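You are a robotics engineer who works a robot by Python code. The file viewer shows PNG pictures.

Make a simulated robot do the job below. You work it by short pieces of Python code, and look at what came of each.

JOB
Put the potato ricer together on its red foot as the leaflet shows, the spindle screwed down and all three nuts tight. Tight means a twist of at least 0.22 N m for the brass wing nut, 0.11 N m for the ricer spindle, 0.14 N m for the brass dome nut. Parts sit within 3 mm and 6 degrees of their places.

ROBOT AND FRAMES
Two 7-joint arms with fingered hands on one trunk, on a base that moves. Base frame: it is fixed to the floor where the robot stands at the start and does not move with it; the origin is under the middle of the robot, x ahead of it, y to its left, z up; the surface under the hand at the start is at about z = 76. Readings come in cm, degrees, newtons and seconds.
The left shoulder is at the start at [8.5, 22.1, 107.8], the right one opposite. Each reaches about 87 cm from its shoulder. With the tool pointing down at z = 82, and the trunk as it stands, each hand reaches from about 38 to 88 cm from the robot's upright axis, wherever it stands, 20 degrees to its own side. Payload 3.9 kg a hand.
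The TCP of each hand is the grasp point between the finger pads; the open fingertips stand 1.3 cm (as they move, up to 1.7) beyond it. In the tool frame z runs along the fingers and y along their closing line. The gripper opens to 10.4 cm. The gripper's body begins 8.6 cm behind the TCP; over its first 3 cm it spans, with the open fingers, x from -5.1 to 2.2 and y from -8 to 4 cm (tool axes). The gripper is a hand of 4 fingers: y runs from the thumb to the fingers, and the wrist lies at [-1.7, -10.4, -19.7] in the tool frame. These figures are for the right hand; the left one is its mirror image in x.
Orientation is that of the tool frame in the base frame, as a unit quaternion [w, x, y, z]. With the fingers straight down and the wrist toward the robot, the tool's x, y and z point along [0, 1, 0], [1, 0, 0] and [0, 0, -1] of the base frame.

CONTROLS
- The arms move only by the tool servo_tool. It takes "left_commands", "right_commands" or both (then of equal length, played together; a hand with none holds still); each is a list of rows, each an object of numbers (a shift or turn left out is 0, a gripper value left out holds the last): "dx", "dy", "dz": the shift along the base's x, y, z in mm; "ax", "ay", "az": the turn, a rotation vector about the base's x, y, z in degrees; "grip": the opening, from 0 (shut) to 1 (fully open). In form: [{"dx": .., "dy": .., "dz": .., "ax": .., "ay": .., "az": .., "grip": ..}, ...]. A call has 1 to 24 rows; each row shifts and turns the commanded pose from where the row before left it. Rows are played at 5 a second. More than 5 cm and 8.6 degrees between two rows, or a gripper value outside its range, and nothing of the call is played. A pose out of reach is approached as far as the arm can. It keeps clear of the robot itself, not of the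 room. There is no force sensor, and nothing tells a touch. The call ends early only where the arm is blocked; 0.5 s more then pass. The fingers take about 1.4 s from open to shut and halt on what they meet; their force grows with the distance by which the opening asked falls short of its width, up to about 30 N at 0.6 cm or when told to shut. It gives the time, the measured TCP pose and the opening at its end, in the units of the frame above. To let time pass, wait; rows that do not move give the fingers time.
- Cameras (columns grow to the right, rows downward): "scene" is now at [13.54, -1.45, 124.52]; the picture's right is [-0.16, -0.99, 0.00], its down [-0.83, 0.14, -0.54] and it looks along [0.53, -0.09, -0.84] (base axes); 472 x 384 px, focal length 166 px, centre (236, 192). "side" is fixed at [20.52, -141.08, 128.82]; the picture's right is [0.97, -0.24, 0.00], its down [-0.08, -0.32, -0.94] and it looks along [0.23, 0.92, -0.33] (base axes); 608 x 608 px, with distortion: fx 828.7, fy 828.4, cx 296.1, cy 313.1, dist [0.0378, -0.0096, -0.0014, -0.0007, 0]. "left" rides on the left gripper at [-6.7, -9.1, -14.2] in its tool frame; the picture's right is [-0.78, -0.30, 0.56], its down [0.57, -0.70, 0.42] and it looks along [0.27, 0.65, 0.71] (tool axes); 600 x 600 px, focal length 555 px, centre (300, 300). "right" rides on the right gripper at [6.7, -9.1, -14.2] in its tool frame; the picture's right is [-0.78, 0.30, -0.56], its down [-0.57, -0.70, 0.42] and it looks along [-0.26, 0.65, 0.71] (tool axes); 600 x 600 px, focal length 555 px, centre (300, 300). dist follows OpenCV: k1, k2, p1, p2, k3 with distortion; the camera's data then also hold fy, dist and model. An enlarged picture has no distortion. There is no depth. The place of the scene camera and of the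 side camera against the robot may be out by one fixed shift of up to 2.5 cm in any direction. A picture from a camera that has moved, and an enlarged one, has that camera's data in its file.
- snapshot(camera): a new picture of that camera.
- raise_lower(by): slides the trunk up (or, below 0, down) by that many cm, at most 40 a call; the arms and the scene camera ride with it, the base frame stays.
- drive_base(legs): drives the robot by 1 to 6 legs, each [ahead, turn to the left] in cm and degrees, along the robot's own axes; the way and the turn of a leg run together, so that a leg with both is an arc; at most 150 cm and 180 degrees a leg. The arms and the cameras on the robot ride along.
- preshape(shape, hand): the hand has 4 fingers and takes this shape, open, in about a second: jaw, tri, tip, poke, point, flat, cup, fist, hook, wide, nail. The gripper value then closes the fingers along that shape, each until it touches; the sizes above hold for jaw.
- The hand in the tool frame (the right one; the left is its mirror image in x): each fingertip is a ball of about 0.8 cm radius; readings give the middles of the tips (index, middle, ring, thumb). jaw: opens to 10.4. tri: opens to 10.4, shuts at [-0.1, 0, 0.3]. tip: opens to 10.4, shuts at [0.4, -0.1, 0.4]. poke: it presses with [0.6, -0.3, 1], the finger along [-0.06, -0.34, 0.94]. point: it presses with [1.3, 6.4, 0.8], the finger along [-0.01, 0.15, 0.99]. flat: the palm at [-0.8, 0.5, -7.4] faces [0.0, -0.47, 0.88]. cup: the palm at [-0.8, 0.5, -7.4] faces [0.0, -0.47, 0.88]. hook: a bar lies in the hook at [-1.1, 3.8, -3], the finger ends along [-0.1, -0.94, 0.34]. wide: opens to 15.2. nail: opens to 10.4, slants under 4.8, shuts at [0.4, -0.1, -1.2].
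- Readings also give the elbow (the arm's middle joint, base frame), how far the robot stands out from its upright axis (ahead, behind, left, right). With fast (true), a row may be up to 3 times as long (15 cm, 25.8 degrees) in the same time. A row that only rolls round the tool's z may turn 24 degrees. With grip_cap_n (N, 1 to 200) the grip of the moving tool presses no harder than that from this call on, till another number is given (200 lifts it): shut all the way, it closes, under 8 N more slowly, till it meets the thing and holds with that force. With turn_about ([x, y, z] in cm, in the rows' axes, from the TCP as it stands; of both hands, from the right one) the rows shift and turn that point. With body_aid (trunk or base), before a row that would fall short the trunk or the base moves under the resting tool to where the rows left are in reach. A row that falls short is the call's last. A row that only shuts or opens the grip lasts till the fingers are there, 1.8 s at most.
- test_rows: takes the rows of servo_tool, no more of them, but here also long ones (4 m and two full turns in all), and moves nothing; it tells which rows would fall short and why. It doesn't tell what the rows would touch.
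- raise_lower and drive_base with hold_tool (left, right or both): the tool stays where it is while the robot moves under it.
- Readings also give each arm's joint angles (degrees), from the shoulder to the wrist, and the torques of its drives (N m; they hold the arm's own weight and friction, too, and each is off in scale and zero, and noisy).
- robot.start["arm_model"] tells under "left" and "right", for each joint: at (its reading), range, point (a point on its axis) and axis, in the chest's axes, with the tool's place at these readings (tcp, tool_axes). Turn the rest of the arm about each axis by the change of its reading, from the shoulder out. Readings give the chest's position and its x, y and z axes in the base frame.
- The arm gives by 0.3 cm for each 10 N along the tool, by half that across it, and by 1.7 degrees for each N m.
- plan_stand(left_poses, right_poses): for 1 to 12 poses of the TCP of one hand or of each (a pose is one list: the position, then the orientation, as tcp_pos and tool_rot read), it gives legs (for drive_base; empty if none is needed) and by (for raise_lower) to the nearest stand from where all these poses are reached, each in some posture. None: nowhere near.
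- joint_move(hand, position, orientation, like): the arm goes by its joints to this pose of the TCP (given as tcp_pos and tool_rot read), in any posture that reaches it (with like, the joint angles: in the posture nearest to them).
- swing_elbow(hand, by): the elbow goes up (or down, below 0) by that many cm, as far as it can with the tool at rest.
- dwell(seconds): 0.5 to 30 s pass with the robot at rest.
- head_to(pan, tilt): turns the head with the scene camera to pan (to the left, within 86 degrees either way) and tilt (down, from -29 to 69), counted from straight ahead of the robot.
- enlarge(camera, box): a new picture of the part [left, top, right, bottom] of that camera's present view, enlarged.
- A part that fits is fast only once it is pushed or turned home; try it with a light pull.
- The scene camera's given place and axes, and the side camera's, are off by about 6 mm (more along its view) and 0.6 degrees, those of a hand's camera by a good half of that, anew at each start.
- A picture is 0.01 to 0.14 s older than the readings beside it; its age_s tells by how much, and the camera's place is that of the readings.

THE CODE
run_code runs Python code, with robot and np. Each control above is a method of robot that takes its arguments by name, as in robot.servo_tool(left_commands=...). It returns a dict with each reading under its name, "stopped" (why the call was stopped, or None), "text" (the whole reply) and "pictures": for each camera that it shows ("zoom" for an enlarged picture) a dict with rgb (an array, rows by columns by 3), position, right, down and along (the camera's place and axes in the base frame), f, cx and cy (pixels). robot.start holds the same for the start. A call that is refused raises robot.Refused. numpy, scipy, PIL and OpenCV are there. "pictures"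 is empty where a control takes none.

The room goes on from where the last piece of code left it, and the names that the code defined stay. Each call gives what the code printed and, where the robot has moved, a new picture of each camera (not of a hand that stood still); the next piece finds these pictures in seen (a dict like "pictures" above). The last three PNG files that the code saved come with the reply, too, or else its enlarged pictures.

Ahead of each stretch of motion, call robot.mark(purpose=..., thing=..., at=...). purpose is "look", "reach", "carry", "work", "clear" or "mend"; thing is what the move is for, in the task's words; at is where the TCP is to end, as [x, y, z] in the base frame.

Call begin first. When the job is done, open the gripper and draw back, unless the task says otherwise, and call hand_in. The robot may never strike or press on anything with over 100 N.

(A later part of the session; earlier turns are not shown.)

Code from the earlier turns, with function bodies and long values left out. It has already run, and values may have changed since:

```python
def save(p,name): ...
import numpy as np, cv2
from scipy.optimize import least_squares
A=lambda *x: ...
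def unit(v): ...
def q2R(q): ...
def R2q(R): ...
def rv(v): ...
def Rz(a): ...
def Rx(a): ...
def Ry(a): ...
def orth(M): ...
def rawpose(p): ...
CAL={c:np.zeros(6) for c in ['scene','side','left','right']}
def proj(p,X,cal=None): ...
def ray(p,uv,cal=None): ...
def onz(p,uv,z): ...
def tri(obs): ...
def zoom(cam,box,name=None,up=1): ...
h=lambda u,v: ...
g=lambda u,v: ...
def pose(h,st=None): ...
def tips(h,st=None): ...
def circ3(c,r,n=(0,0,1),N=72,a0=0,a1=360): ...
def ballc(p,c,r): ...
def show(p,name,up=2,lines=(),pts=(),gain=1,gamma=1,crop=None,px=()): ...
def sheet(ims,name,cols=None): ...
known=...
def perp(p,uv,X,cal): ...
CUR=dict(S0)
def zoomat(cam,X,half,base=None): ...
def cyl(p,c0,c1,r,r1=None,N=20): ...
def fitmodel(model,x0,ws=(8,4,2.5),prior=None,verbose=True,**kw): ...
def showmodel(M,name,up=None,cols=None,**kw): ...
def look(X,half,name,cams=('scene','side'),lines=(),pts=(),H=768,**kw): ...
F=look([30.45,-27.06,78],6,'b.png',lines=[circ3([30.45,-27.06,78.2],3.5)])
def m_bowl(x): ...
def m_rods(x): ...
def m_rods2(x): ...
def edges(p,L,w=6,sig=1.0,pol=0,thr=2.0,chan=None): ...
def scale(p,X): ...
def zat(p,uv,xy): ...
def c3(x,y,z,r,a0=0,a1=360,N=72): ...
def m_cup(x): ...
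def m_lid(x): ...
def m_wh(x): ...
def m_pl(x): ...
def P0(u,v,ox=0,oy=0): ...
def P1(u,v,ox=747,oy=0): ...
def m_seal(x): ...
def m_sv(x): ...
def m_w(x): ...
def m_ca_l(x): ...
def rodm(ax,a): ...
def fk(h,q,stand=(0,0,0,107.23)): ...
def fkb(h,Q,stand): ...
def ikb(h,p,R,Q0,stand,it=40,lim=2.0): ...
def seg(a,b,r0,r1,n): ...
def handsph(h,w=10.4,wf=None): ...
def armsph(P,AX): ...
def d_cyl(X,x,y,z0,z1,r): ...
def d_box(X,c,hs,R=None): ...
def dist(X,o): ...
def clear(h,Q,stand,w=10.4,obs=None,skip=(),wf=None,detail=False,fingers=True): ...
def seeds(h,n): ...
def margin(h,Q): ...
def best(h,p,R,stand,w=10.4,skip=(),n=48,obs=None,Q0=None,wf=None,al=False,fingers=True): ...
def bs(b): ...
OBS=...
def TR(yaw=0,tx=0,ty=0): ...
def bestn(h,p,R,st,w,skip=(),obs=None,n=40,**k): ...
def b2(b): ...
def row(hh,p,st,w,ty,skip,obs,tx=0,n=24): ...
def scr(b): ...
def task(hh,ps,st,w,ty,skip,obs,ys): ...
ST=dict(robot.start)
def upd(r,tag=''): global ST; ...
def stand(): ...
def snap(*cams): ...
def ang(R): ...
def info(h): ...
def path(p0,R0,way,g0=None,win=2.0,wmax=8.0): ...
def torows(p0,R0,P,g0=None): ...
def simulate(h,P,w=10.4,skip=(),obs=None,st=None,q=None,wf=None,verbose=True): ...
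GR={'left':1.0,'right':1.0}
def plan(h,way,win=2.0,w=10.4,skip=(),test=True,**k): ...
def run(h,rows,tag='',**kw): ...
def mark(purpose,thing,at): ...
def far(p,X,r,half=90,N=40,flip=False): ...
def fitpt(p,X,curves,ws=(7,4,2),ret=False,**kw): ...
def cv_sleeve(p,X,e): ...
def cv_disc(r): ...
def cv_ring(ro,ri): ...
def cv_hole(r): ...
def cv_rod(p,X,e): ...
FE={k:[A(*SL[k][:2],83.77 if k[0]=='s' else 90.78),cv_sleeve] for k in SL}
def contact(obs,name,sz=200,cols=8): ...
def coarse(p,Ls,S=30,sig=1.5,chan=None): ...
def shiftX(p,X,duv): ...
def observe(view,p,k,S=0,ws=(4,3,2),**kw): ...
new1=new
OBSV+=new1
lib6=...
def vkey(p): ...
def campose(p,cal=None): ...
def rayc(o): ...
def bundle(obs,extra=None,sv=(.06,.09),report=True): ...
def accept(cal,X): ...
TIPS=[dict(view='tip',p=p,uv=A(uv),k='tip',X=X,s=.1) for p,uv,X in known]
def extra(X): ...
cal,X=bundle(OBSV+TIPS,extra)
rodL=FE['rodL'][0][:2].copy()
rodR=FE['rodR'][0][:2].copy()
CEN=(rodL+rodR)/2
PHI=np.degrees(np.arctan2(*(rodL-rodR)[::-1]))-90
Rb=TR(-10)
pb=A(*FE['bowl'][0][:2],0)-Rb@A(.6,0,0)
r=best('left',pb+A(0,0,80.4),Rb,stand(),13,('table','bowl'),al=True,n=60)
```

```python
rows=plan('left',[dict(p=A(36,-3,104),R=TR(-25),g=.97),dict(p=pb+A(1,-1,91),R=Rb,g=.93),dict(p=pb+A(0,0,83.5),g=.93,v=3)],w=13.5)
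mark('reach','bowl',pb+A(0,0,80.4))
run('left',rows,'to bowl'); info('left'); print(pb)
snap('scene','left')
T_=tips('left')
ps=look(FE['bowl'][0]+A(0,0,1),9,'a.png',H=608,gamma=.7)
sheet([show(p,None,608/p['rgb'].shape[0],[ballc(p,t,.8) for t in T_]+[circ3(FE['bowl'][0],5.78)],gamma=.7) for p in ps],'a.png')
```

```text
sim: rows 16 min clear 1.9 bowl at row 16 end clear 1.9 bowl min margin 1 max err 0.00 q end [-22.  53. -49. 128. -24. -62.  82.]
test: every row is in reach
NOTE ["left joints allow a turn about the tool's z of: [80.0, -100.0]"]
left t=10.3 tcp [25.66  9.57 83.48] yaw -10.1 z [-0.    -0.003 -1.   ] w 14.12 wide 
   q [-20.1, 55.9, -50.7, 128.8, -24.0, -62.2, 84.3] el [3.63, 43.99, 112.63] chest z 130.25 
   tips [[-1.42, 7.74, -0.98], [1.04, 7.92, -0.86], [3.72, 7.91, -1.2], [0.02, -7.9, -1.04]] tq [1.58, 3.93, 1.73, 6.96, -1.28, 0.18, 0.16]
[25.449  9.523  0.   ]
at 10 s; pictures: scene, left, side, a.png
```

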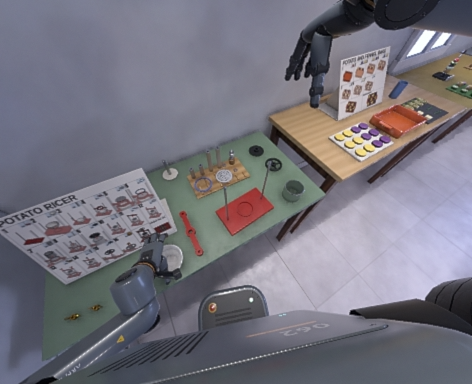

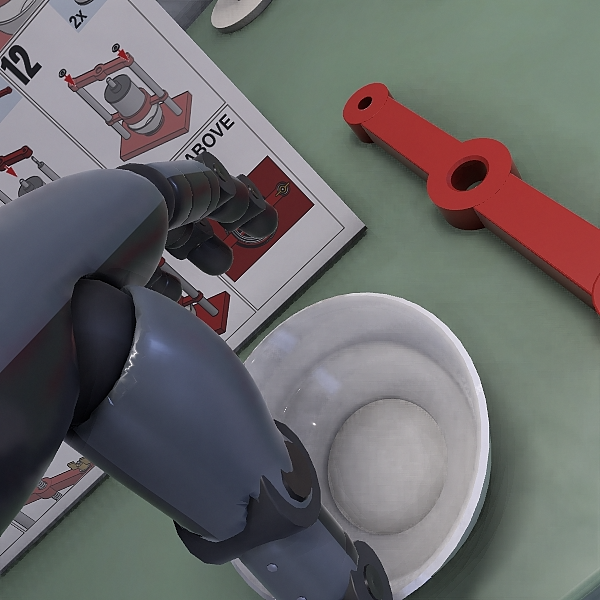

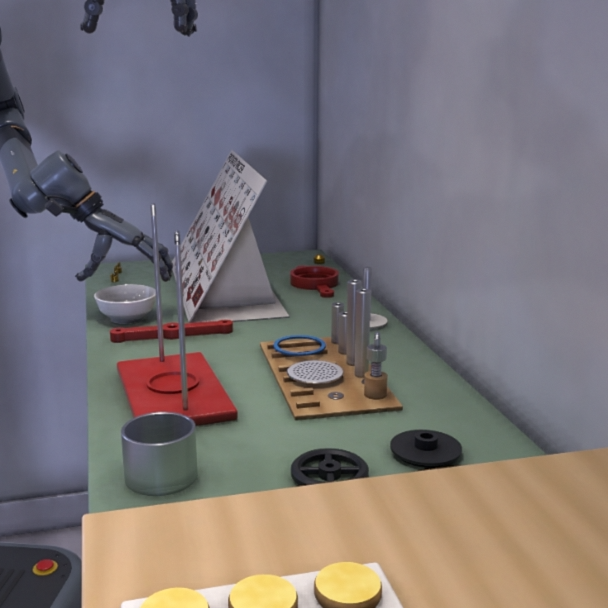

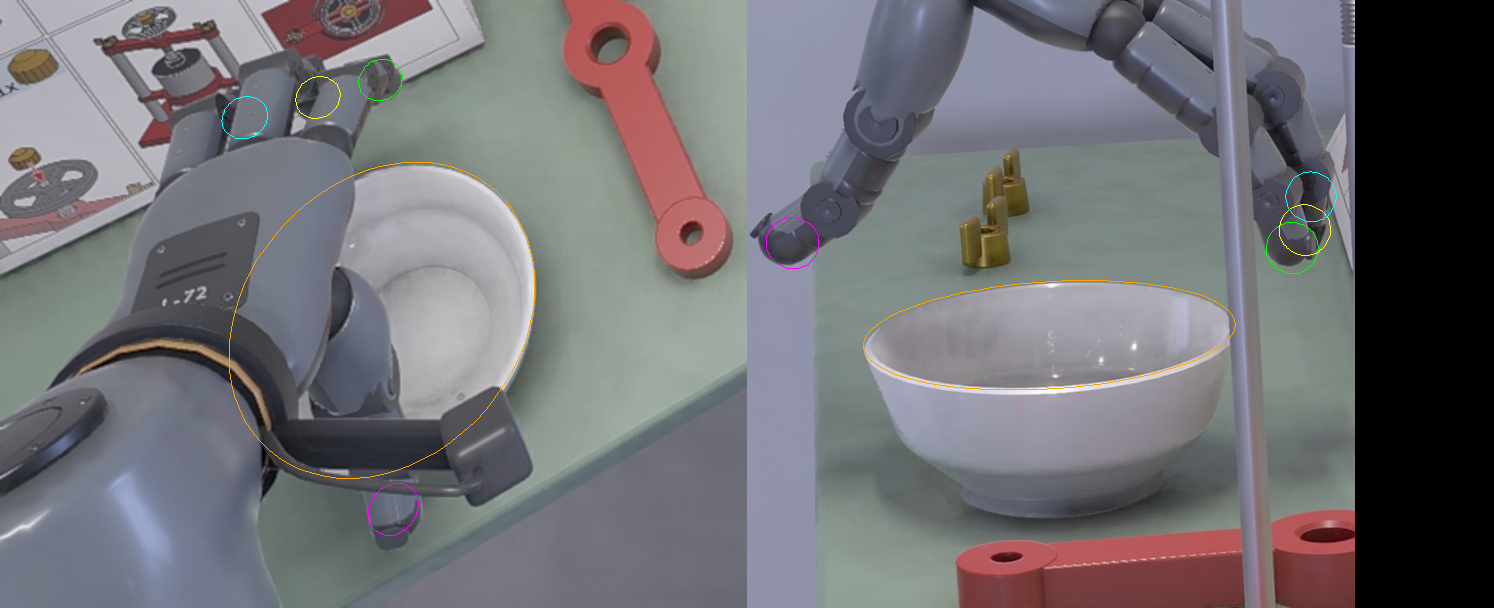

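```python
new=[observe('l2',zoomat('left',FE['b2'][0],3),'b2',S=20)]
FE['bowlL']=[FE['bowl'][0],lambda p,X,e:[circ3(X,5.78+e,N=40,a0=-130,a1=10)]]
o=observe('l2',CUR['left'],'bowlL',S=10); o['k']='bowl'; new.append(o)
for o in new: print(o['k'],o['d'],o['q'])
OBSV+=new
def go(h,way,tag='',win=2.0,w=10.4,skip=(),minclear=0.3,force=False,**kw):
    p0,R0=pose(h); useg=any('g' in x for x in way)
    P=path(p0,R0,way,GR[h] if useg else None,win); rows=torows(p0,R0,P,GR[h])
    Q,c,k,E=simulate(h,P,w,skip)
    if not force and (c.min()<minclear or E.max()>.3): raise RuntimeError('path not clear')
    return run(h,rows,tag,**kw)
def grip(h,g,cap=None,tag='grip'):
    kw={} if cap is None else dict(grip_cap_n=cap)
    return run(h,[dict(grip=g)],tag,**kw)
go('left',[dict(p=pb+A(0,0,80.55),v=1.5,g=.87)],'down',win=1,w=13.2,skip=('bowl',))
grip('left',0.0,12); info('left')
snap('scene','left'); T_=tips('left')
ps=[zoomat(c,FE['bowl'][0],8) for c in('scene','side')]
sheet([show(p,None,608/p['rgb'].shape[0],[ballc(p,t,.8) for t in T_]+[circ3(FE['bowl'][0],5.78)],gamma=.7) for p in ps],'a.png')
```

```text
b2 [-0.083 -0.129 -0.076] 1.0
bowl [-0.047 -0.107 -0.065] 1.0
sim: rows 3 min clear 3.3 table at row 3 end clear 3.3 table min margin 17 max err 0.00 q end [-19.  53. -52. 123. -26. -59.  86.]
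NOTE ["left joints allow a turn about the tool's z of: [360.0, -100.0]"]
NOTE ["left joints allow a turn about the tool's z of: [360.0, -100.0]"]
left t=13.5 tcp [25.29  9.49 80.82] yaw -10.1 z [-0.    -0.006 -1.   ] w 10.88 wide 
   q [-20.0, 53.2, -51.8, 123.4, -26.7, -59.1, 85.8] el [2.9, 43.26, 112.12] chest z 130.25 
   tips [[-1.11, 6.01, 0.2], [1.05, 6.24, 0.15], [3.46, 5.72, -0.02], [-0.03, -6.19, 0.0]] tq [-0.29, 4.62, 1.82, 5.41, -0.98, -0.04, 0.14]
at 13 s; pictures: scene, left, side, a.png
```

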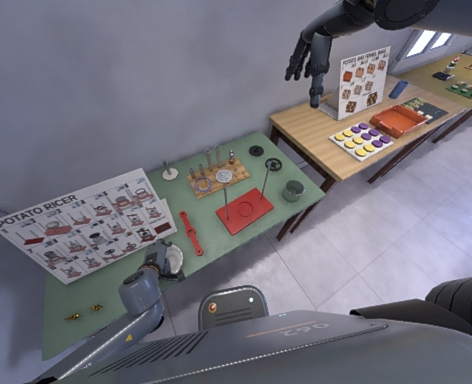

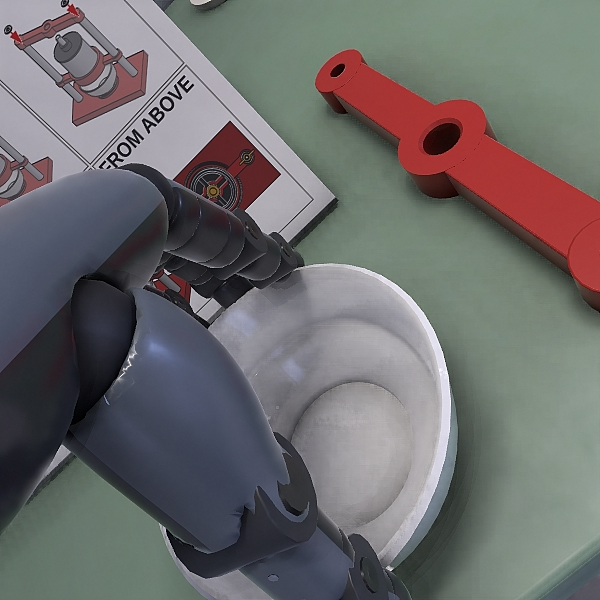

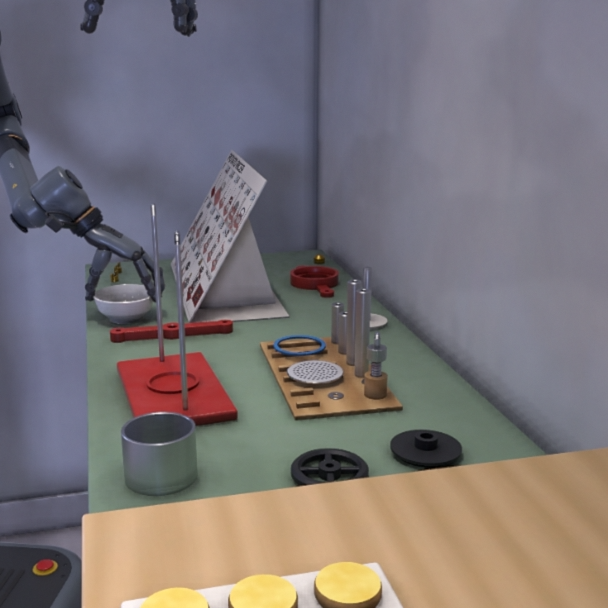

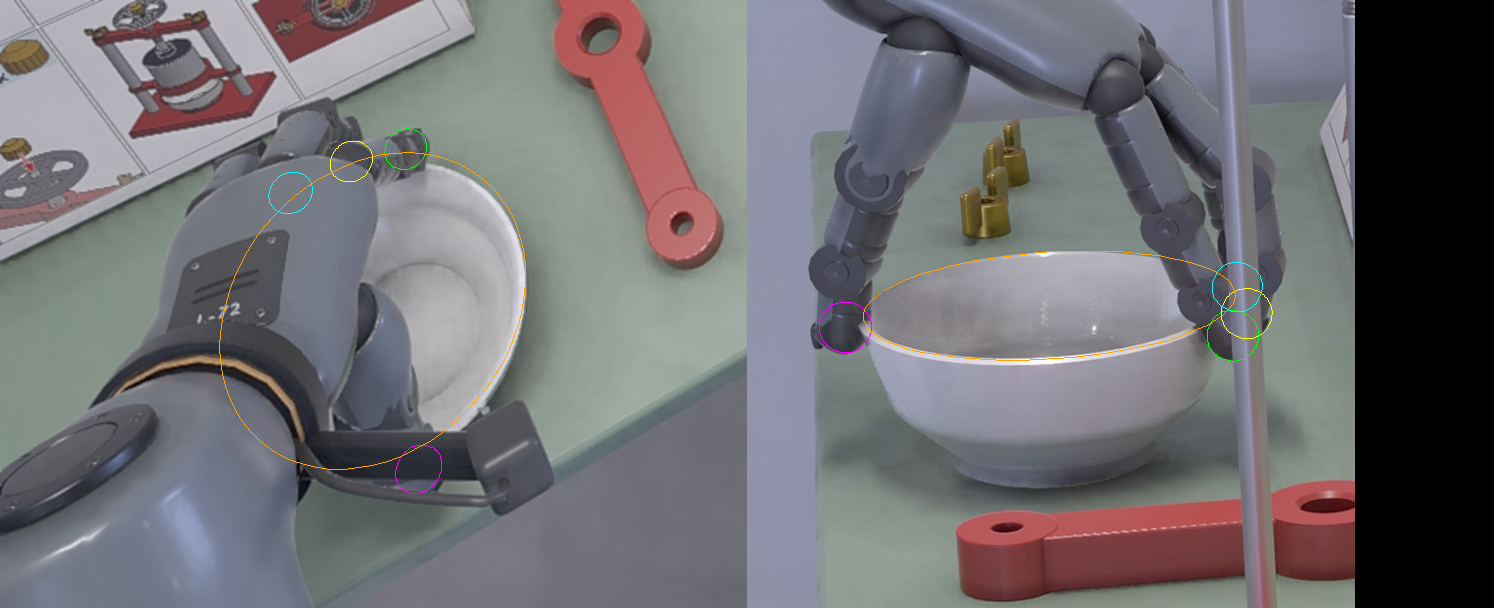

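```python
HELD={'left':None,'right':None}
def ringsph(c,r,rs,n=16,nrm=(0,0,1)): P=circ3(c,r,nrm,N=n+1)[:-1]; return np.c_[P,np.full(n,rs)]
def hold(h,S):
    if S is None: HELD[h]=None; return
    p,R=pose(h); S=np.array(S,float); S[:,:3]=(S[:,:3]-p)@R; HELD[h]=S
def simulate(h,P,w=10.4,skip=(),obs=None,st=None,q=None,wf=None,verbose=True):
    st=st or stand(); q=A(ST[h+'_joint angles']) if q is None else q; Q=[];E=[]
    pp,RR_=fk(h,q,st)[:2]; PP=[]
    for p,R,g in P:   # half steps, too
        PP+=[((pp+p)/2,rv(ang(R@RR_.T)/2)@RR_,g),(p,R,g)]; pp,RR_=p,R
    for p,R,g in PP:
        qq,e=ikb(h,p,R,q,st,lim=.5); q=qq[0]; Q.append(q); E.append(e[0])
    Q=np.array(Q); c,k=clear(h,Q,st,w,obs,skip,wf); i=c.argmin(); s=''
    if HELD[h] is not None:
        X=np.array([p+HELD[h][:,:3]@R.T for p,R,g in PP]); d={n:(dist(X,o)-HELD[h][:,3]).min(1) for n,o in (obs or OBS).items()}
        s=' held: '+', '.join('%s %.1f@%.1f'%(n,v.min(),(v.argmin()+1)/2) for n,v in sorted(d.items(),key=lambda t:t[1].min())[:3])
    if verbose: print('sim: rows',len(P),'min clear %.1f %s at row %.1f'%(c[i],k[i],(i+1)/2),'end clear %.1f %s'%(c[-1],k[-1]),'min margin %.0f'%margin(h,Q).min(),'max err %.2f'%max(E),'q end',Q[-1].round(),s)
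    return Q[1::2],c,k,np.array(E)
def run(h,rows,tag='',**kw):
    r=None
    for i in range(0,len(rows),24):
        part=rows[i:i+24]; r=upd(robot.servo_tool(**{h+'_commands':part},**kw),tag)
        for x in part:
            if 'grip' in x: GR[h]=x['grip']
        extra=[l for l in r['text'].split('\n') if l.split(':')[0] not in robot.start and 'joints allow' not in l]
        if extra: print('NOTE',extra)
        if r.get('stopped'): break
    return r
bc=FE['bowl'][0]; OBS.pop('bowl')
hold('left',np.vstack([ringsph(bc-A(0,0,.5),5.3,.6,24),ringsph(bc-A(0,0,4.5),2.7,.5)]))
Rp=TR(-5); pc=A(*CEN,0)-Rp@A(.6,0,0)
way=[dict(p=pb+A(-.5,-.5,87),v=2.5),dict(p=A(18.5,-14,89),R=TR(-15)),dict(p=A(19.5,-27,88),R=TR(-10)),dict(p=pc+A(0,0,84.3),R=Rp,v=3)]
rows=plan('left',way,w=11.5,win=2.5)
```

```text
sim: rows 19 min clear 2.5 rodL at row 11.5 end clear 4.5 rodL min margin 10 max err 0.01 q end [ 25. -10. -58.  67. -21. -81.  83.]  held: table 0.5@0.5, foot 1.9@19.0, rodL 3.1@17.0
test: every row is in reach
at 13 s; pictures: scene, side
```

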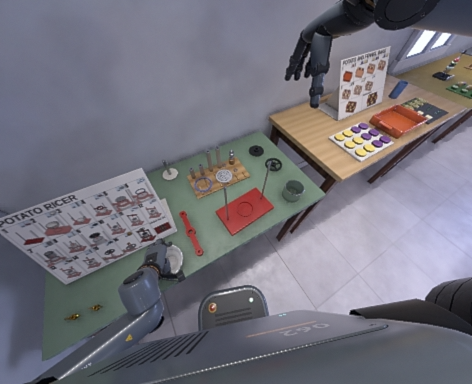

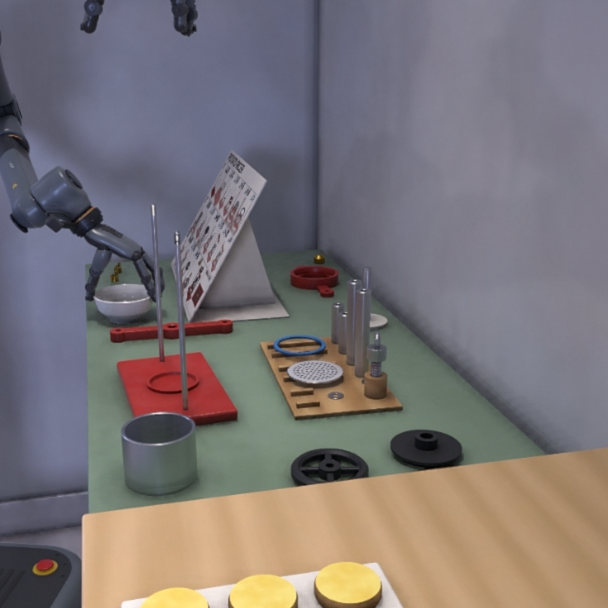

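```python
mark('carry','bowl',pc+A(0,0,82.3))
go('left',[dict(p=pb+A(-.3,-.3,85),v=2)],'lift',win=1.5,w=11.5); info('left')
snap('scene','left')
p,R=pose('left')
def bowlfit(c0):
    ps=[zoomat('side',c0-A(0,0,2),8),CUR['left']]
    def m(x):
        n=A(x[3],x[4],1); n=unit(n); c=A(*x[:3])
        return [(ps[0],circ3(c,5.76,n,N=30,a0=40,a1=130)),(ps[0],circ3(c-n*.05,5.78,n,N=30,a0=215,a1=290),dict(pol=0)),(ps[0],circ3(c-n*5.08,3.1,n,N=30,a0=200,a1=320)),(ps[1],circ3(c,5.78,n,N=40,a0=-130,a1=-15))]
    x=fitmodel(m,[*c0,0,0],ws=(10,6,3,2),prior=[3,3,3,.1,.1]); showmodel(m(x),'a.png',up=1,gamma=.7); return x
xx=bowlfit(bc+A(-.4,-.3,p[2]-80.6)); print((xx[:3]-p)@R)
```

```text
sim: rows 4 min clear 3.9 table at row 0.5 end clear 6.7 leaflet min margin 12 max err 0.01 q end [-21.  56. -50. 132. -24. -64.  83.]  held: table 0.6@0.5, bar 4.9@0.5, leaflet 6.5@0.5
left t=14.8 tcp [25.05  9.23 84.78] yaw -10.1 z [-0.    -0.003 -1.   ] w 10.91 wide 
   q [-20.6, 56.1, -50.7, 131.2, -23.9, -64.1, 83.6] el [3.43, 44.17, 113.17] chest z 130.25 
   tips [[-1.11, 6.01, 0.2], [1.05, 6.24, 0.15], [3.46, 5.72, -0.02], [-0.03, -6.19, 0.0]] tq [1.25, 3.88, 2.19, 7.45, -1.53, 0.15, 0.13]
fit [24.998  9.978 85.271  0.021 -0.014] n 97 med|r| 0.25 px
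[ 0.726 -0.182 -0.493]
at 15 s; pictures: scene, left, side, a.png
```

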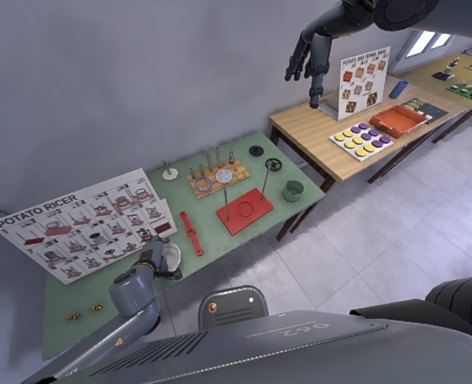

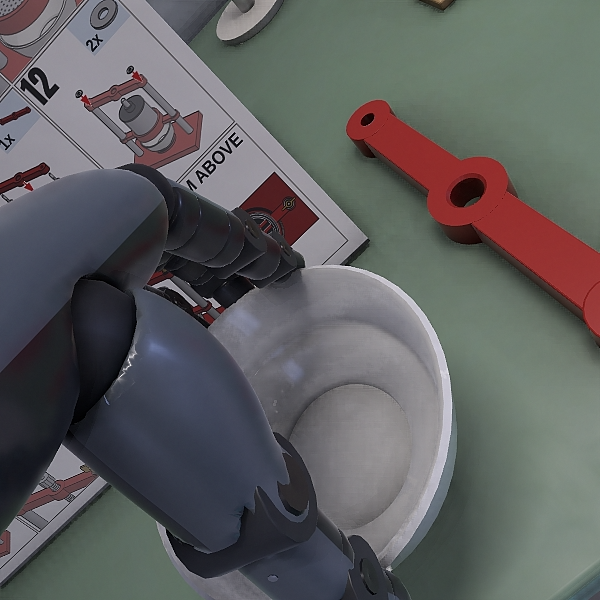

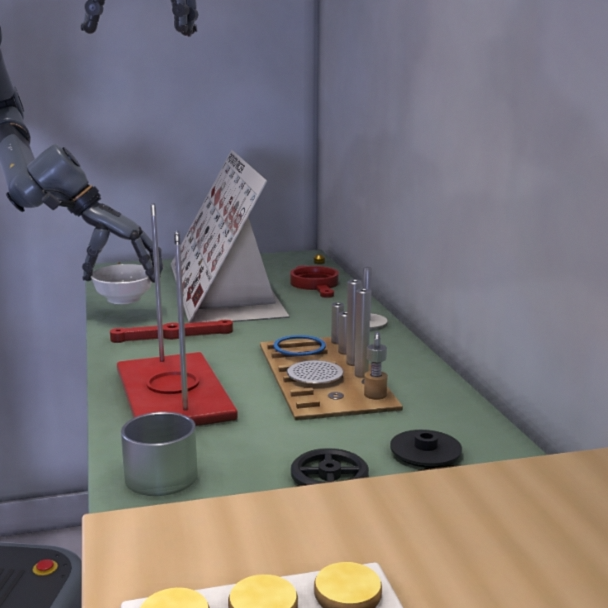

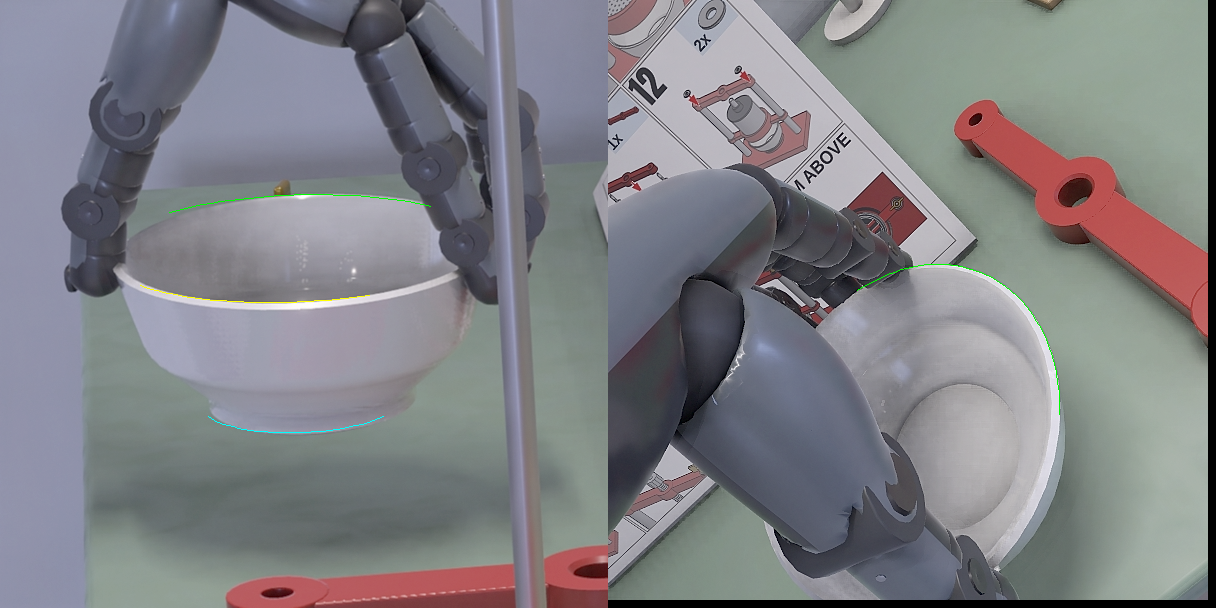

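```python
CMD={hh:list(pose(hh)) for hh in('left','right')}
def sync(h,gain=1.0):
    p,R=pose(h); cp,cR=CMD[h]; CMD[h]=[cp+gain*(p-cp),rv(gain*ang(R@cR.T))@cR]
def lag(h):
    p,R=pose(h); cp,cR=CMD[h]; return p-cp,ang(R@cR.T)
def run(h,rows,tag='',gain=0,**kw):
    r=None
    for i in range(0,len(rows),24):
        part=rows[i:i+24]; r=upd(robot.servo_tool(**{h+'_commands':part},**kw),tag)
        for x in part:
            if 'grip' in x: GR[h]=x['grip']
            CMD[h]=[CMD[h][0]+A(x.get('dx',0),x.get('dy',0),x.get('dz',0))/10,rv([x.get('ax',0),x.get('ay',0),x.get('az',0)])@CMD[h][1]]
        extra=[l for l in r['text'].split('\n') if l.split(':')[0] not in robot.start and 'joints allow' not in l]
        if extra: print('NOTE',extra)
        if r.get('stopped') or extra: sync(h); break
    l=lag(h); print('  [%s] lag'%tag,l[0].round(2),l[1].round(2),'w',ST[h+'_width'])
    if gain: sync(h,gain)
    return r
def mk(h,way,win=2.0):
    p0,R0=CMD[h]; useg=any('g' in x for x in way)
    P=path(p0,R0,way,GR[h] if useg else None,win); return P,torows(p0,R0,P,GR[h])
def plan(h,way,win=2.0,w=10.4,skip=(),test=False,**k):
    P,rows=mk(h,way,win); out=simulate(h,P,w,skip,**k)
    if test and len(rows)<=24:
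        t=robot.test_rows(**{h+'_commands':rows}); print('test:',t['text'].split('\n')[0])
    return rows,out
def go(h,way,tag='',win=2.0,w=10.4,skip=(),minclear=0.3,force=False,gain=0,wf=None,**kw):
    P,rows=mk(h,way,win); Q,c,k,E=simulate(h,P,w,skip,wf=wf)
    if not force and (c.min()<minclear or E.max()>.3): raise RuntimeError('path not clear')
    if len(rows)<=24 and len(rows)>5:
        t=robot.test_rows(**{h+'_commands':rows})['text'].split('\n')[0]
        if 'every row' not in t and not force: raise RuntimeError(t)
    return run(h,rows,tag,gain,**kw)
def nudge(h,d=(0,0,0),a=(0,0,0),about=None,v=1.0,tag='nudge',g=None,**kw):
    p,R=CMD[h]; dR=rv(a); q=p+np.asarray(d,float)
    if about is not None: c=np.asarray(about,float); q=q+(dR@(p-c)-(p-c))
    n=max(1,int(np.ceil(max(np.linalg.norm(q-p)/v,np.linalg.norm(a)/6)-1e-6)))
    P=[(p+(q-p)*k/n,rv(np.asarray(a,float)*k/n)@R,g) for k in range(1,n+1)]
    return run(h,torows(p,R,P,GR[h]),tag,**kw)
off=A(.7,-.15,-.5); pc=A(*CEN,0)-Rp@A(.7,-.15,0)
way=[dict(p=A(19,-13,88.5),R=TR(-15)),dict(p=A(19.5,-27,88),R=TR(-10)),dict(p=pc+A(0,0,84),R=Rp,v=3)]
go('left',way,'carry',win=2.5,w=11.5,gain=.5); info('left')
snap('scene','left'); p,R=pose('left'); c0=p+R@off
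ps=[zoomat('side',c0-A(0,0,3),7),zoomat('scene',c0-A(0,0,2),9),CUR['left']]
sheet([show(q,None,608/q['rgb'].shape[0],[circ3(c0,5.78),circ3(c0-A(0,0,5.08),3.3),circ3(FE['ring'][0],3.5)],gamma=.7) for q in ps],'a.png')
```

```text
sim: rows 16 min clear 2.2 rodL at row 9.0 end clear 4.6 rodL min margin 12 max err 0.01 q end [ 25. -11. -58.  66. -22. -80.  84.]  held: foot 1.6@16.0, rodR 3.1@16.0, rodL 3.2@14.0
  [carry] lag [ 0.14 -0.01  0.04] [ 0.25  0.07 -0.27] w 10.82
left t=19.8 tcp [ 30.81 -27.75  84.04] yaw -5.3 z [-0.001  0.004 -1.   ] w 10.82 wide 
   q [48.1, 3.7, -84.2, 73.8, 11.7, -83.7, 106.0] el [21.97, 9.16, 110.7] chest z 130.26 
   tips [[-1.28, 5.82, 0.32], [1.17, 6.12, 0.26], [3.41, 5.59, 0.14], [0.05, -6.24, -0.09]] tq [13.18, -2.86, 4.8, 5.0, -1.77, -0.33, 0.2]
at 20 s; pictures: scene, left, side
```

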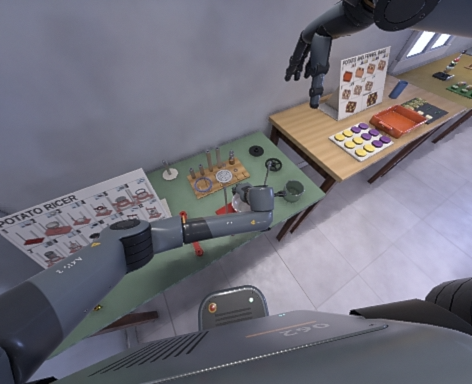

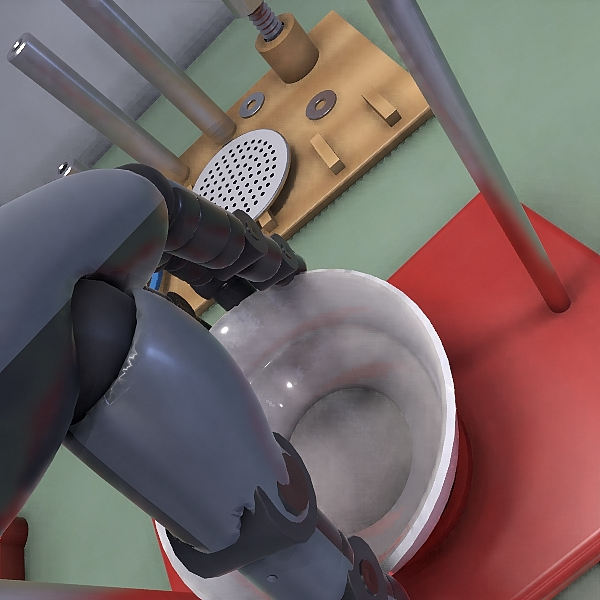

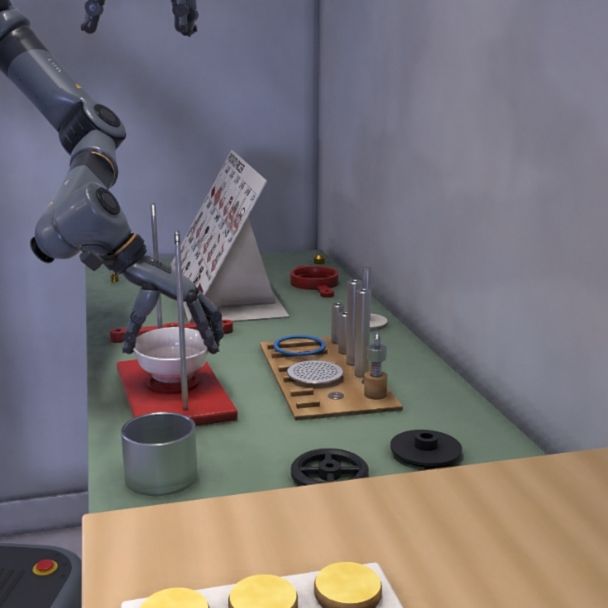

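```python
def regview(cam,ks,tag,S=20,half=4):
    new=[observe(tag,zoomat(cam,FE[k][0],half),k,S=S) for k in ks]
    for o in new: print('  ',tag,o['k'],o['d'],'%.2f'%o['q'])
    return new
new=regview('left',['w1','w2'],'l3',half=3)
def rodsil(p,xy,z0,z1): return [(p,L) for L in cyl(p,[*xy,z0],[*xy,z1],.395)]
pl=CUR['left']
def m(x):
    n=unit(A(x[3],x[4],1)); c=A(*x[:3])
    return [(ps[0],circ3(c,5.76,n,N=30,a0=85,a1=130)),(ps[0],circ3(c-n*5.05,3.3,n,N=30,a0=190,a1=270)),(pl,circ3(c,5.78,n,N=40,a0=-140,a1=-15))]
x=fitmodel(m,[*c0,0,0],ws=(10,6,3,2),prior=[3,3,3,.1,.1]); print('foot centre',x[:3]-5.05*unit(A(x[3],x[4],1)),'ring',FE['ring'][0])
xr_=fitmodel(lambda x:rodsil(pl,x,78.3,88),rodR,ws=(8,4,2),prior=[.3,.3]); print(xr_-rodR)
showmodel(m(x)+rodsil(pl,rodR,78,88)+[(ps[0],circ3(FE['ring'][0],3.5))],'a.png',up=1.2,gamma=.7)
```

```text
l3 w1 [-0.052 -0.285 -0.122] 0.96
   l3 w2 [-0.068 -0.273 -0.084] 0.77
fit [ 30.829 -27.13   84.597   0.001  -0.046] n 75 med|r| 0.11 px
foot centre [ 30.822 -26.899  79.552] ring [ 30.577 -27.026  78.412]
fit [ 31.442 -36.689] n 40 med|r| 0.24 px
[ 0.062 -0.202]
at 20 s; pictures: a.png
```

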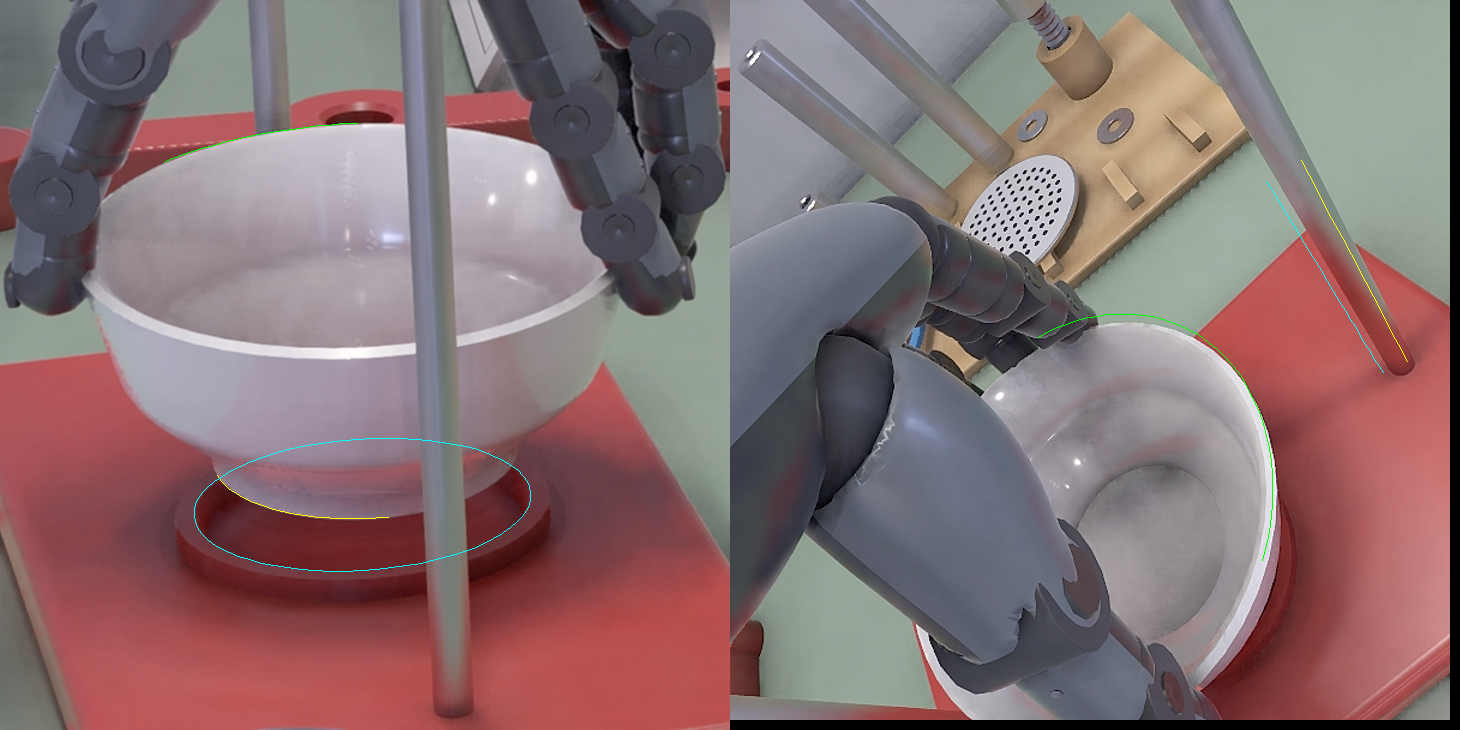

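```python
lib7=r'''
def rodobs(view,p,k,z0,z1,S=12,r=.395):
    """one-dimensional observation of a rod's axis"""
    X=A(*FE[k][0][:2],(z0+z1)/2); hl=(z1-z0)/2
    cv=lambda p,X,e: cyl(p,X-A(0,0,hl),X+A(0,0,hl),r+e*.3,N=24)
    a=proj(p,X+A(0,0,1))-proj(p,X); n=unit(A(a[1],-a[0]))
    if S:
        d=coarse(p,cv(p,X,0),S); X=shiftX(p,X,n*(d@n))
    uv,q,Y,M=fitpt(p,X,cv,ws=(4,3,2),ret=True); X0=A(*FE[k][0][:2],(z0+z1)/2)
    dn=(uv-proj(p,X0))@n; uv=proj(p,X0)+dn*n
    return dict(view=view,p=p,k=k,uv=uv,q=q,M=M,d=shiftX(p,X0,dn*n)-X0,n=n,z=(z0+z1)/2,s=.02)
def bundle(obs,extra=None,sv=(.06,.09),report=True,free=None):
    cams=['scene','side','left','right']; ks=sorted({o['k'] for o in obs if 'X' not in o}); vs=sorted({vkey(o['p']) for o in obs if o['p']['cam']!='side'})
    x0=np.concatenate([CAL[c] for c in cams]+[CAL['shift']]+[CAL.get(v,np.zeros(6)) for v in vs]+[FE[k][0] for k in ks]); n0=27+6*len(vs)
    grp={}
    for o in obs: rayc(o); grp.setdefault(vkey(o['p']),[]).append(o)
    def un(x):
        cal={c:x[6*i:6*i+6] for i,c in enumerate(cams)}; cal['shift']=x[24:27]
        for i,v in enumerate(vs): cal[v]=x[27+6*i:33+6*i]
        return cal,dict(zip(ks,x[n0:].reshape(-1,3)))
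    ol=[o for v in grp.values() for o in v]; sg=np.array([o.get('s',.025) for o in ol])[:,None]
    PM=np.array([np.outer(o['n'],o['n']) if 'n' in o else np.eye(2) for o in ol]); DC=np.array([o['dc'] for o in ol])
    ki=np.array([ks.index(o['k']) if 'X' not in o else 0 for o in ol]); fx=np.array([o['X'] if 'X' in o else [np.nan,np.nan,o.get('z',np.nan)] for o in ol])
    gi=np.array([i for i,v in enumerate(grp.values()) for o in v])
    def res(cal,x):
        W=np.where(np.isnan(fx),x[n0:].reshape(-1,3)[ki],fx); cp=[campose(v[0]['p'],cal) for v in grp.values()]
        C=np.array([c[0] for c in cp])[gi]; R=np.array([c[1] for c in cp])[gi]
        Y=np.einsum('ni,nij->nj',W-C,R); return np.einsum('nij,nj->ni',PM,Y[:,:2]-DC*Y[:,2:])
    def f(x):
        cal,X=un(x); e=res(cal,x)/sg; e=e/(1+(e/2)**2)**.25; r=[e.ravel(),cal['shift']/1.3]
        for c in cams:
            fx_=c in('scene','side'); r+=[cal[c][:3]/(A(.4,.4,.7) if fx_ else A(.2,.2,.4)),cal[c][3:]/(.4 if fx_ else .25)]
        for v in vs: r+=[cal[v][:3]/sv[0],cal[v][3:]/sv[1]]
        r.append((x[n0:]-x0[n0:])/2.)
        if extra: r.append(np.array(extra(X),float))
        return np.concatenate(r)
    s=least_squares(f,x0,max_nfev=25); cal,X=un(s.x); e=res(cal,s.x)
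    if report:
        for c in cams+['shift']: print(c,cal[c])
        vv=np.array([cal[v] for v in vs]); print('views',len(vs),'rms',np.sqrt((vv**2).mean(0)))
        print(' | '.join('%s %s'%(k,np.round(X[k],2)) for k in ks))
        print('max moved %.2f'%max(np.abs(X[k]-FE[k][0]).max() for k in ks),'rms %.3f'%np.sqrt((e**2).mean()),'big:',[(o['view'],o['k'],tuple(np.round(ee,2).tolist())) for o,ee in zip(ol,e) if np.abs(ee).max()>2.5*o.get('s',.025)])
    return cal,X
def regist(obs,sv=(.06,.09)):
    """fit the correction of one view alone, features fixed"""
    v=vkey(obs[0]['p']); 
    def f(x):
        cal=dict(CAL); cal[v]=x; r=[x[:3]/sv[0],x[3:]/sv[1]]
        for o in obs:
            c,R=campose(o['p'],cal); X=o['X'] if 'X' in o else FE[o['k']][0].copy()
            if 'z' in o: X[2]=o['z']
            Y=(X-c)@R; e=Y[:2]-rayc(o)*Y[2]
            if 'n' in o: e=o['n']*(e@o['n'])
            e=e/o.get('s',.025); r.append(e/(1+(e/2)**2)**.25)
        return np.concatenate(r)
    s=least_squares(f,np.zeros(6)); CAL[v]=s.x; print('  view',v[0],s.x,'worst %.1f sigma'%np.abs(s.fun[6:]).max())
def setrods():
    global rodL,rodR,CEN,PHI
    rodL=FE['rodL'][0][:2].copy(); rodR=FE['rodR'][0][:2].copy(); CEN=(rodL+rodR)/2; PHI=np.degrees(np.arctan2(*(rodL-rodR)[::-1]))-90
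    OBS['rodL']=('c',*rodL,76,103.5,.4); OBS['rodR']=('c',*rodR,76,103.5,.4)
'''
exec(lib7)
new+=[rodobs('l3',pl,'rodR',79,84),rodobs('l3',pl,'rodR',86,91),rodobs('l3',zoom('left',[0,500,200,600]),'rodL',84,88,S=30)]
FE['sieveL']=[FE['sieve'][0],lambda p,X,e:[circ3(X,4.33+e,N=40,a0=-70,a1=10)]]
new+=[rodobs('sc0',F[0],'rodL',78.3,82),rodobs('sc0',F[0],'rodR',78.3,81),rodobs('side',F[1],'rodL',78.3,81),rodobs('side',F[1],'rodR',78.3,83)]
for o in new: print(o['view'],o['k'],o['d'],o['q'])
contact(new,'b.png',200,9)
OBSV+=[o for o in new if o['q']>.7]
cal,X=bundle(OBSV+TIPS,extra); accept(cal,X); setrods()
```

```text
l3 w1 [-0.052 -0.285 -0.122] 0.9571428571428572
l3 w2 [-0.068 -0.273 -0.084] 0.7714285714285715
l3 rodR [-0.039 -0.182  0.006] 1.0
l3 rodR [-0.048 -0.162 -0.005] 0.9791666666666666
l3 rodL [ 0.189 -0.078  0.034] 0.3958333333333333
sc0 rodL [ 0.002  0.002 -0.   ] 1.0
sc0 rodR [-0.001 -0.    -0.   ] 0.9375
side rodL [-0.023  0.002  0.   ] 0.9583333333333334
side rodR [-0.008  0.001  0.   ] 0.8541666666666666
scene [-0.129 -0.213  0.728  0.51   0.278  0.098]
side [ 0.155  0.061 -0.57   0.296 -0.259  0.001]
left [-0.125 -0.001 -0.47   0.113 -0.197  0.069]
right [ 0.085 -0.068  0.002  0.004 -0.226 -0.127]
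shift [ 0.963 -1.302 -0.861]
views 8 rms [0.027 0.016 0.023 0.036 0.039 0.015]
b0 [23.5  -1.24 77.87] | b2 [42.51 -1.3  77.87] | bowl [25.54 10.12 81.2 ] | cup [ 26.65 -51.4   82.84] | ear [66.55 15.21 77.02] | l1 [ 59.93 -23.69  90.89] | l2 [ 59.77 -28.7   90.89] | lid [ 60.53 -53.44  77.19] | pl [68.71 -3.64 77.03] | ring [ 30.57 -27.06  78.38] | rodL [ 29.78 -17.58 103.45] | rodR [ 31.37 -36.52 103.47] | s1 [ 60.24 -13.7   83.89] | s2 [ 60.08 -18.69  83.89] | seal [ 52.93 -16.02  78.05] | sieve [ 52.54 -27.71  77.97] | w1 [ 60.11 -31.64  77.07] | w2 [ 53.7  -35.3   77.07] | wheel [ 46.85 -55.96  77.5 ]
max moved 0.12 rms 0.031 big: [('side', 'rodL', (-0.01, -0.09))]
at 20 s; pictures: b.png
```

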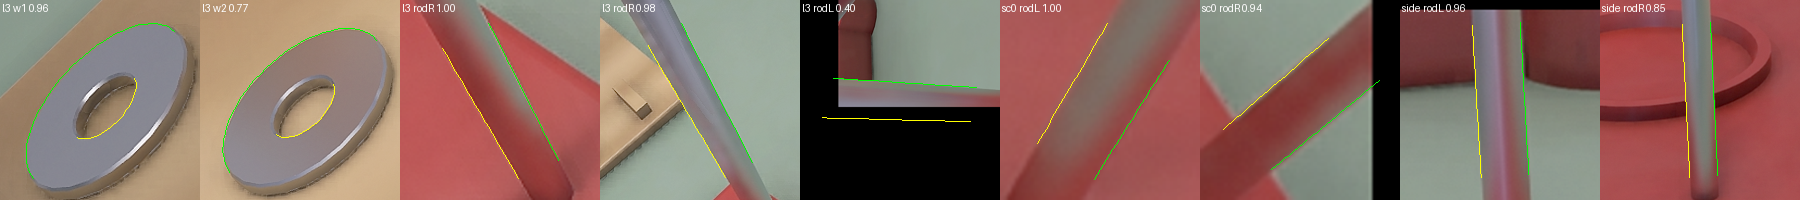

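```python
def m(x):
    n=unit(A(x[3],x[4],1)); c=A(*x[:3])
    return [(ps[0],circ3(c,5.74,n,N=30,a0=55,a1=130)),(ps[0],circ3(c-n*5.05,x[5],n,N=30,a0=190,a1=270)),(ps[0],circ3(c-n*5.05,x[5],n,N=10,a0=305,a1=340)),(pl,circ3(c,5.76,n,N=40,a0=-75,a1=-15)),(pl,circ3(c,5.76,n,N=20,a0=-140,a1=-120)),(ps[1],circ3(c,5.76,n,N=40,a0=10,a1=120))]
x=fitmodel(m,[30.7,-26.95,84.5,0,-.02,3.25],ws=(10,6,3,2),prior=[3,3,3,.1,.1,.1]); print('foot centre',x[:3]-5.05*unit(A(x[3],x[4],1)),'ring',FE['ring'][0])
showmodel(m(x),'a.png',up=1,gamma=.7)
```

```text
fit [ 30.756 -26.941  84.419   0.009  -0.057   3.175] n 140 med|r| 0.13 px
foot centre [ 30.713 -26.653  79.377] ring [ 30.572 -27.055  78.375]
at 20 s; pictures: a.png
```

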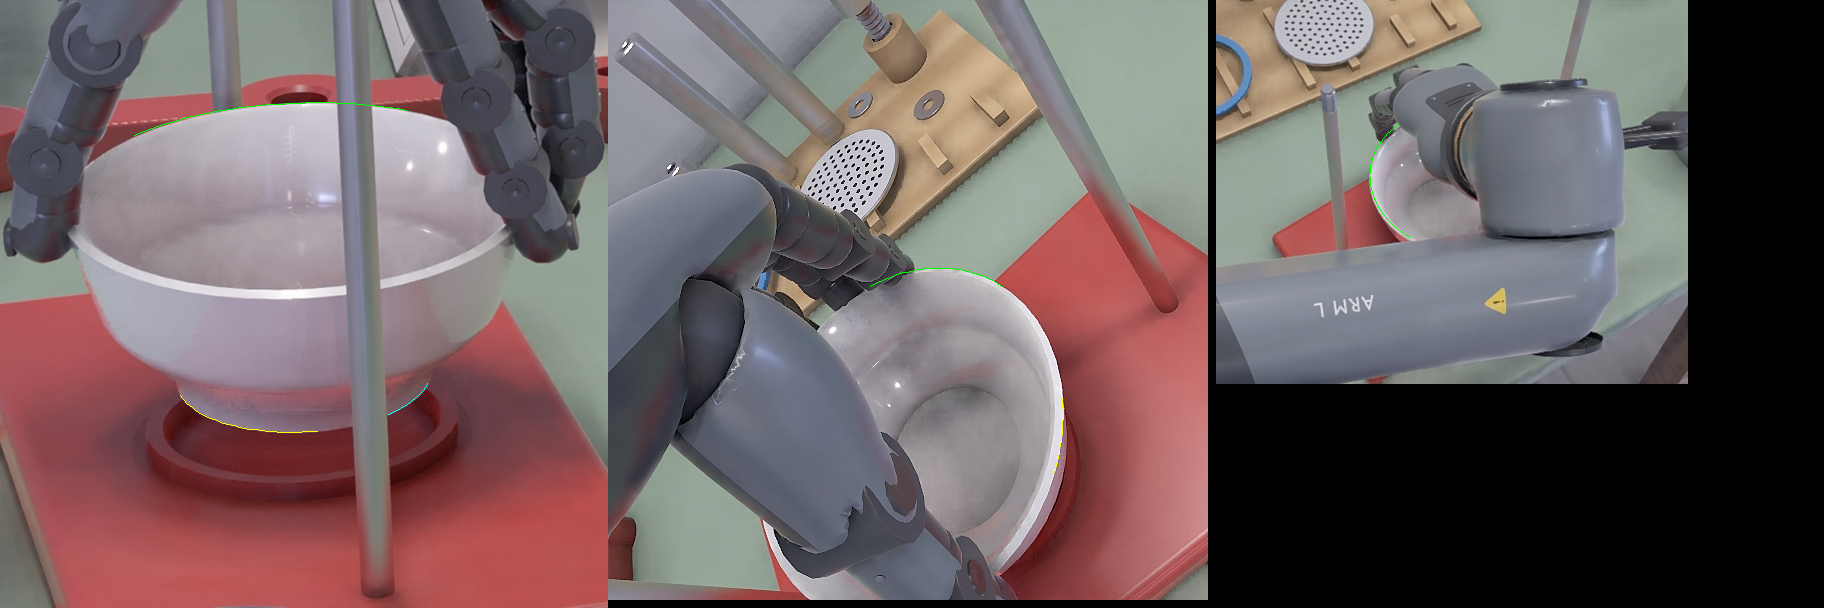

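```python
def align(h,Xnow,nnow,Xto,nto=(0,0,1),yaw=0):
    """commanded pose that takes a held point and axis to the given ones"""
    a=np.cross(unit(nnow),unit(nto)); s=np.linalg.norm(a); dR=Rz(yaw)@(rodm(a/s,np.arcsin(s)) if s>1e-9 else np.eye(3))
    p,R=CMD[h]; return np.asarray(Xto,float)+dR@(p-np.asarray(Xnow,float)),dR@R
n=unit(A(x[3],x[4],1)); ft=x[:3]-5.05*n
p1,R1=align('left',ft,n,[*CEN,78.75])
go('left',[dict(p=p1,R=R1,v=.6,w=2),dict(p=p1-A(0,0,.88),v=.45)],'seat',win=1,w=11.5); info('left')
snap('scene','left'); pl=CUR['left']
ps=[zoomat('side',A(*CEN,80),7),zoomat('scene',A(*CEN,81),9)]
x=fitmodel(m,[*CEN,82.95,0,0,3.18],ws=(6,3,2),prior=[3,3,3,.1,.1,.1]); print('foot centre',x[:3]-5.05*unit(A(x[3],x[4],1)))
showmodel(m(x),'a.png',up=1,gamma=.7)
```

```text
sim: rows 5 min clear 3.5 foot at row 5.0 end clear 3.5 foot min margin 27 max err 0.01 q end [ 47.   4. -86.  73.   9. -80. 109.]  held: foot 0.0@5.0, table 1.8@5.0, rodR 3.0@3.0
  [seat] lag [-0.04  0.05  0.2 ] [ 0.29  0.17 -0.14] w 10.86
left t=21.3 tcp [ 30.53 -27.83  82.77] yaw -5.3 z [ 0.005 -0.05  -0.999] w 10.86 wide 
   q [46.5, 4.1, -85.3, 72.9, 9.0, -80.1, 108.9] el [21.34, 9.64, 110.04] chest z 130.26 
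   tips [[-1.22, 5.86, 0.35], [1.17, 6.12, 0.26], [3.41, 5.59, 0.14], [0.06, -6.28, 0.03]] tq [12.69, -3.61, 4.5, 3.83, -1.36, -0.36, 0.11]
fit [ 30.619 -26.97   83.     -0.004   0.013   3.213] n 135 med|r| 0.30 px
foot centre [ 30.638 -27.036  77.95 ]
at 21 s; pictures: scene, left, side, a.png
```

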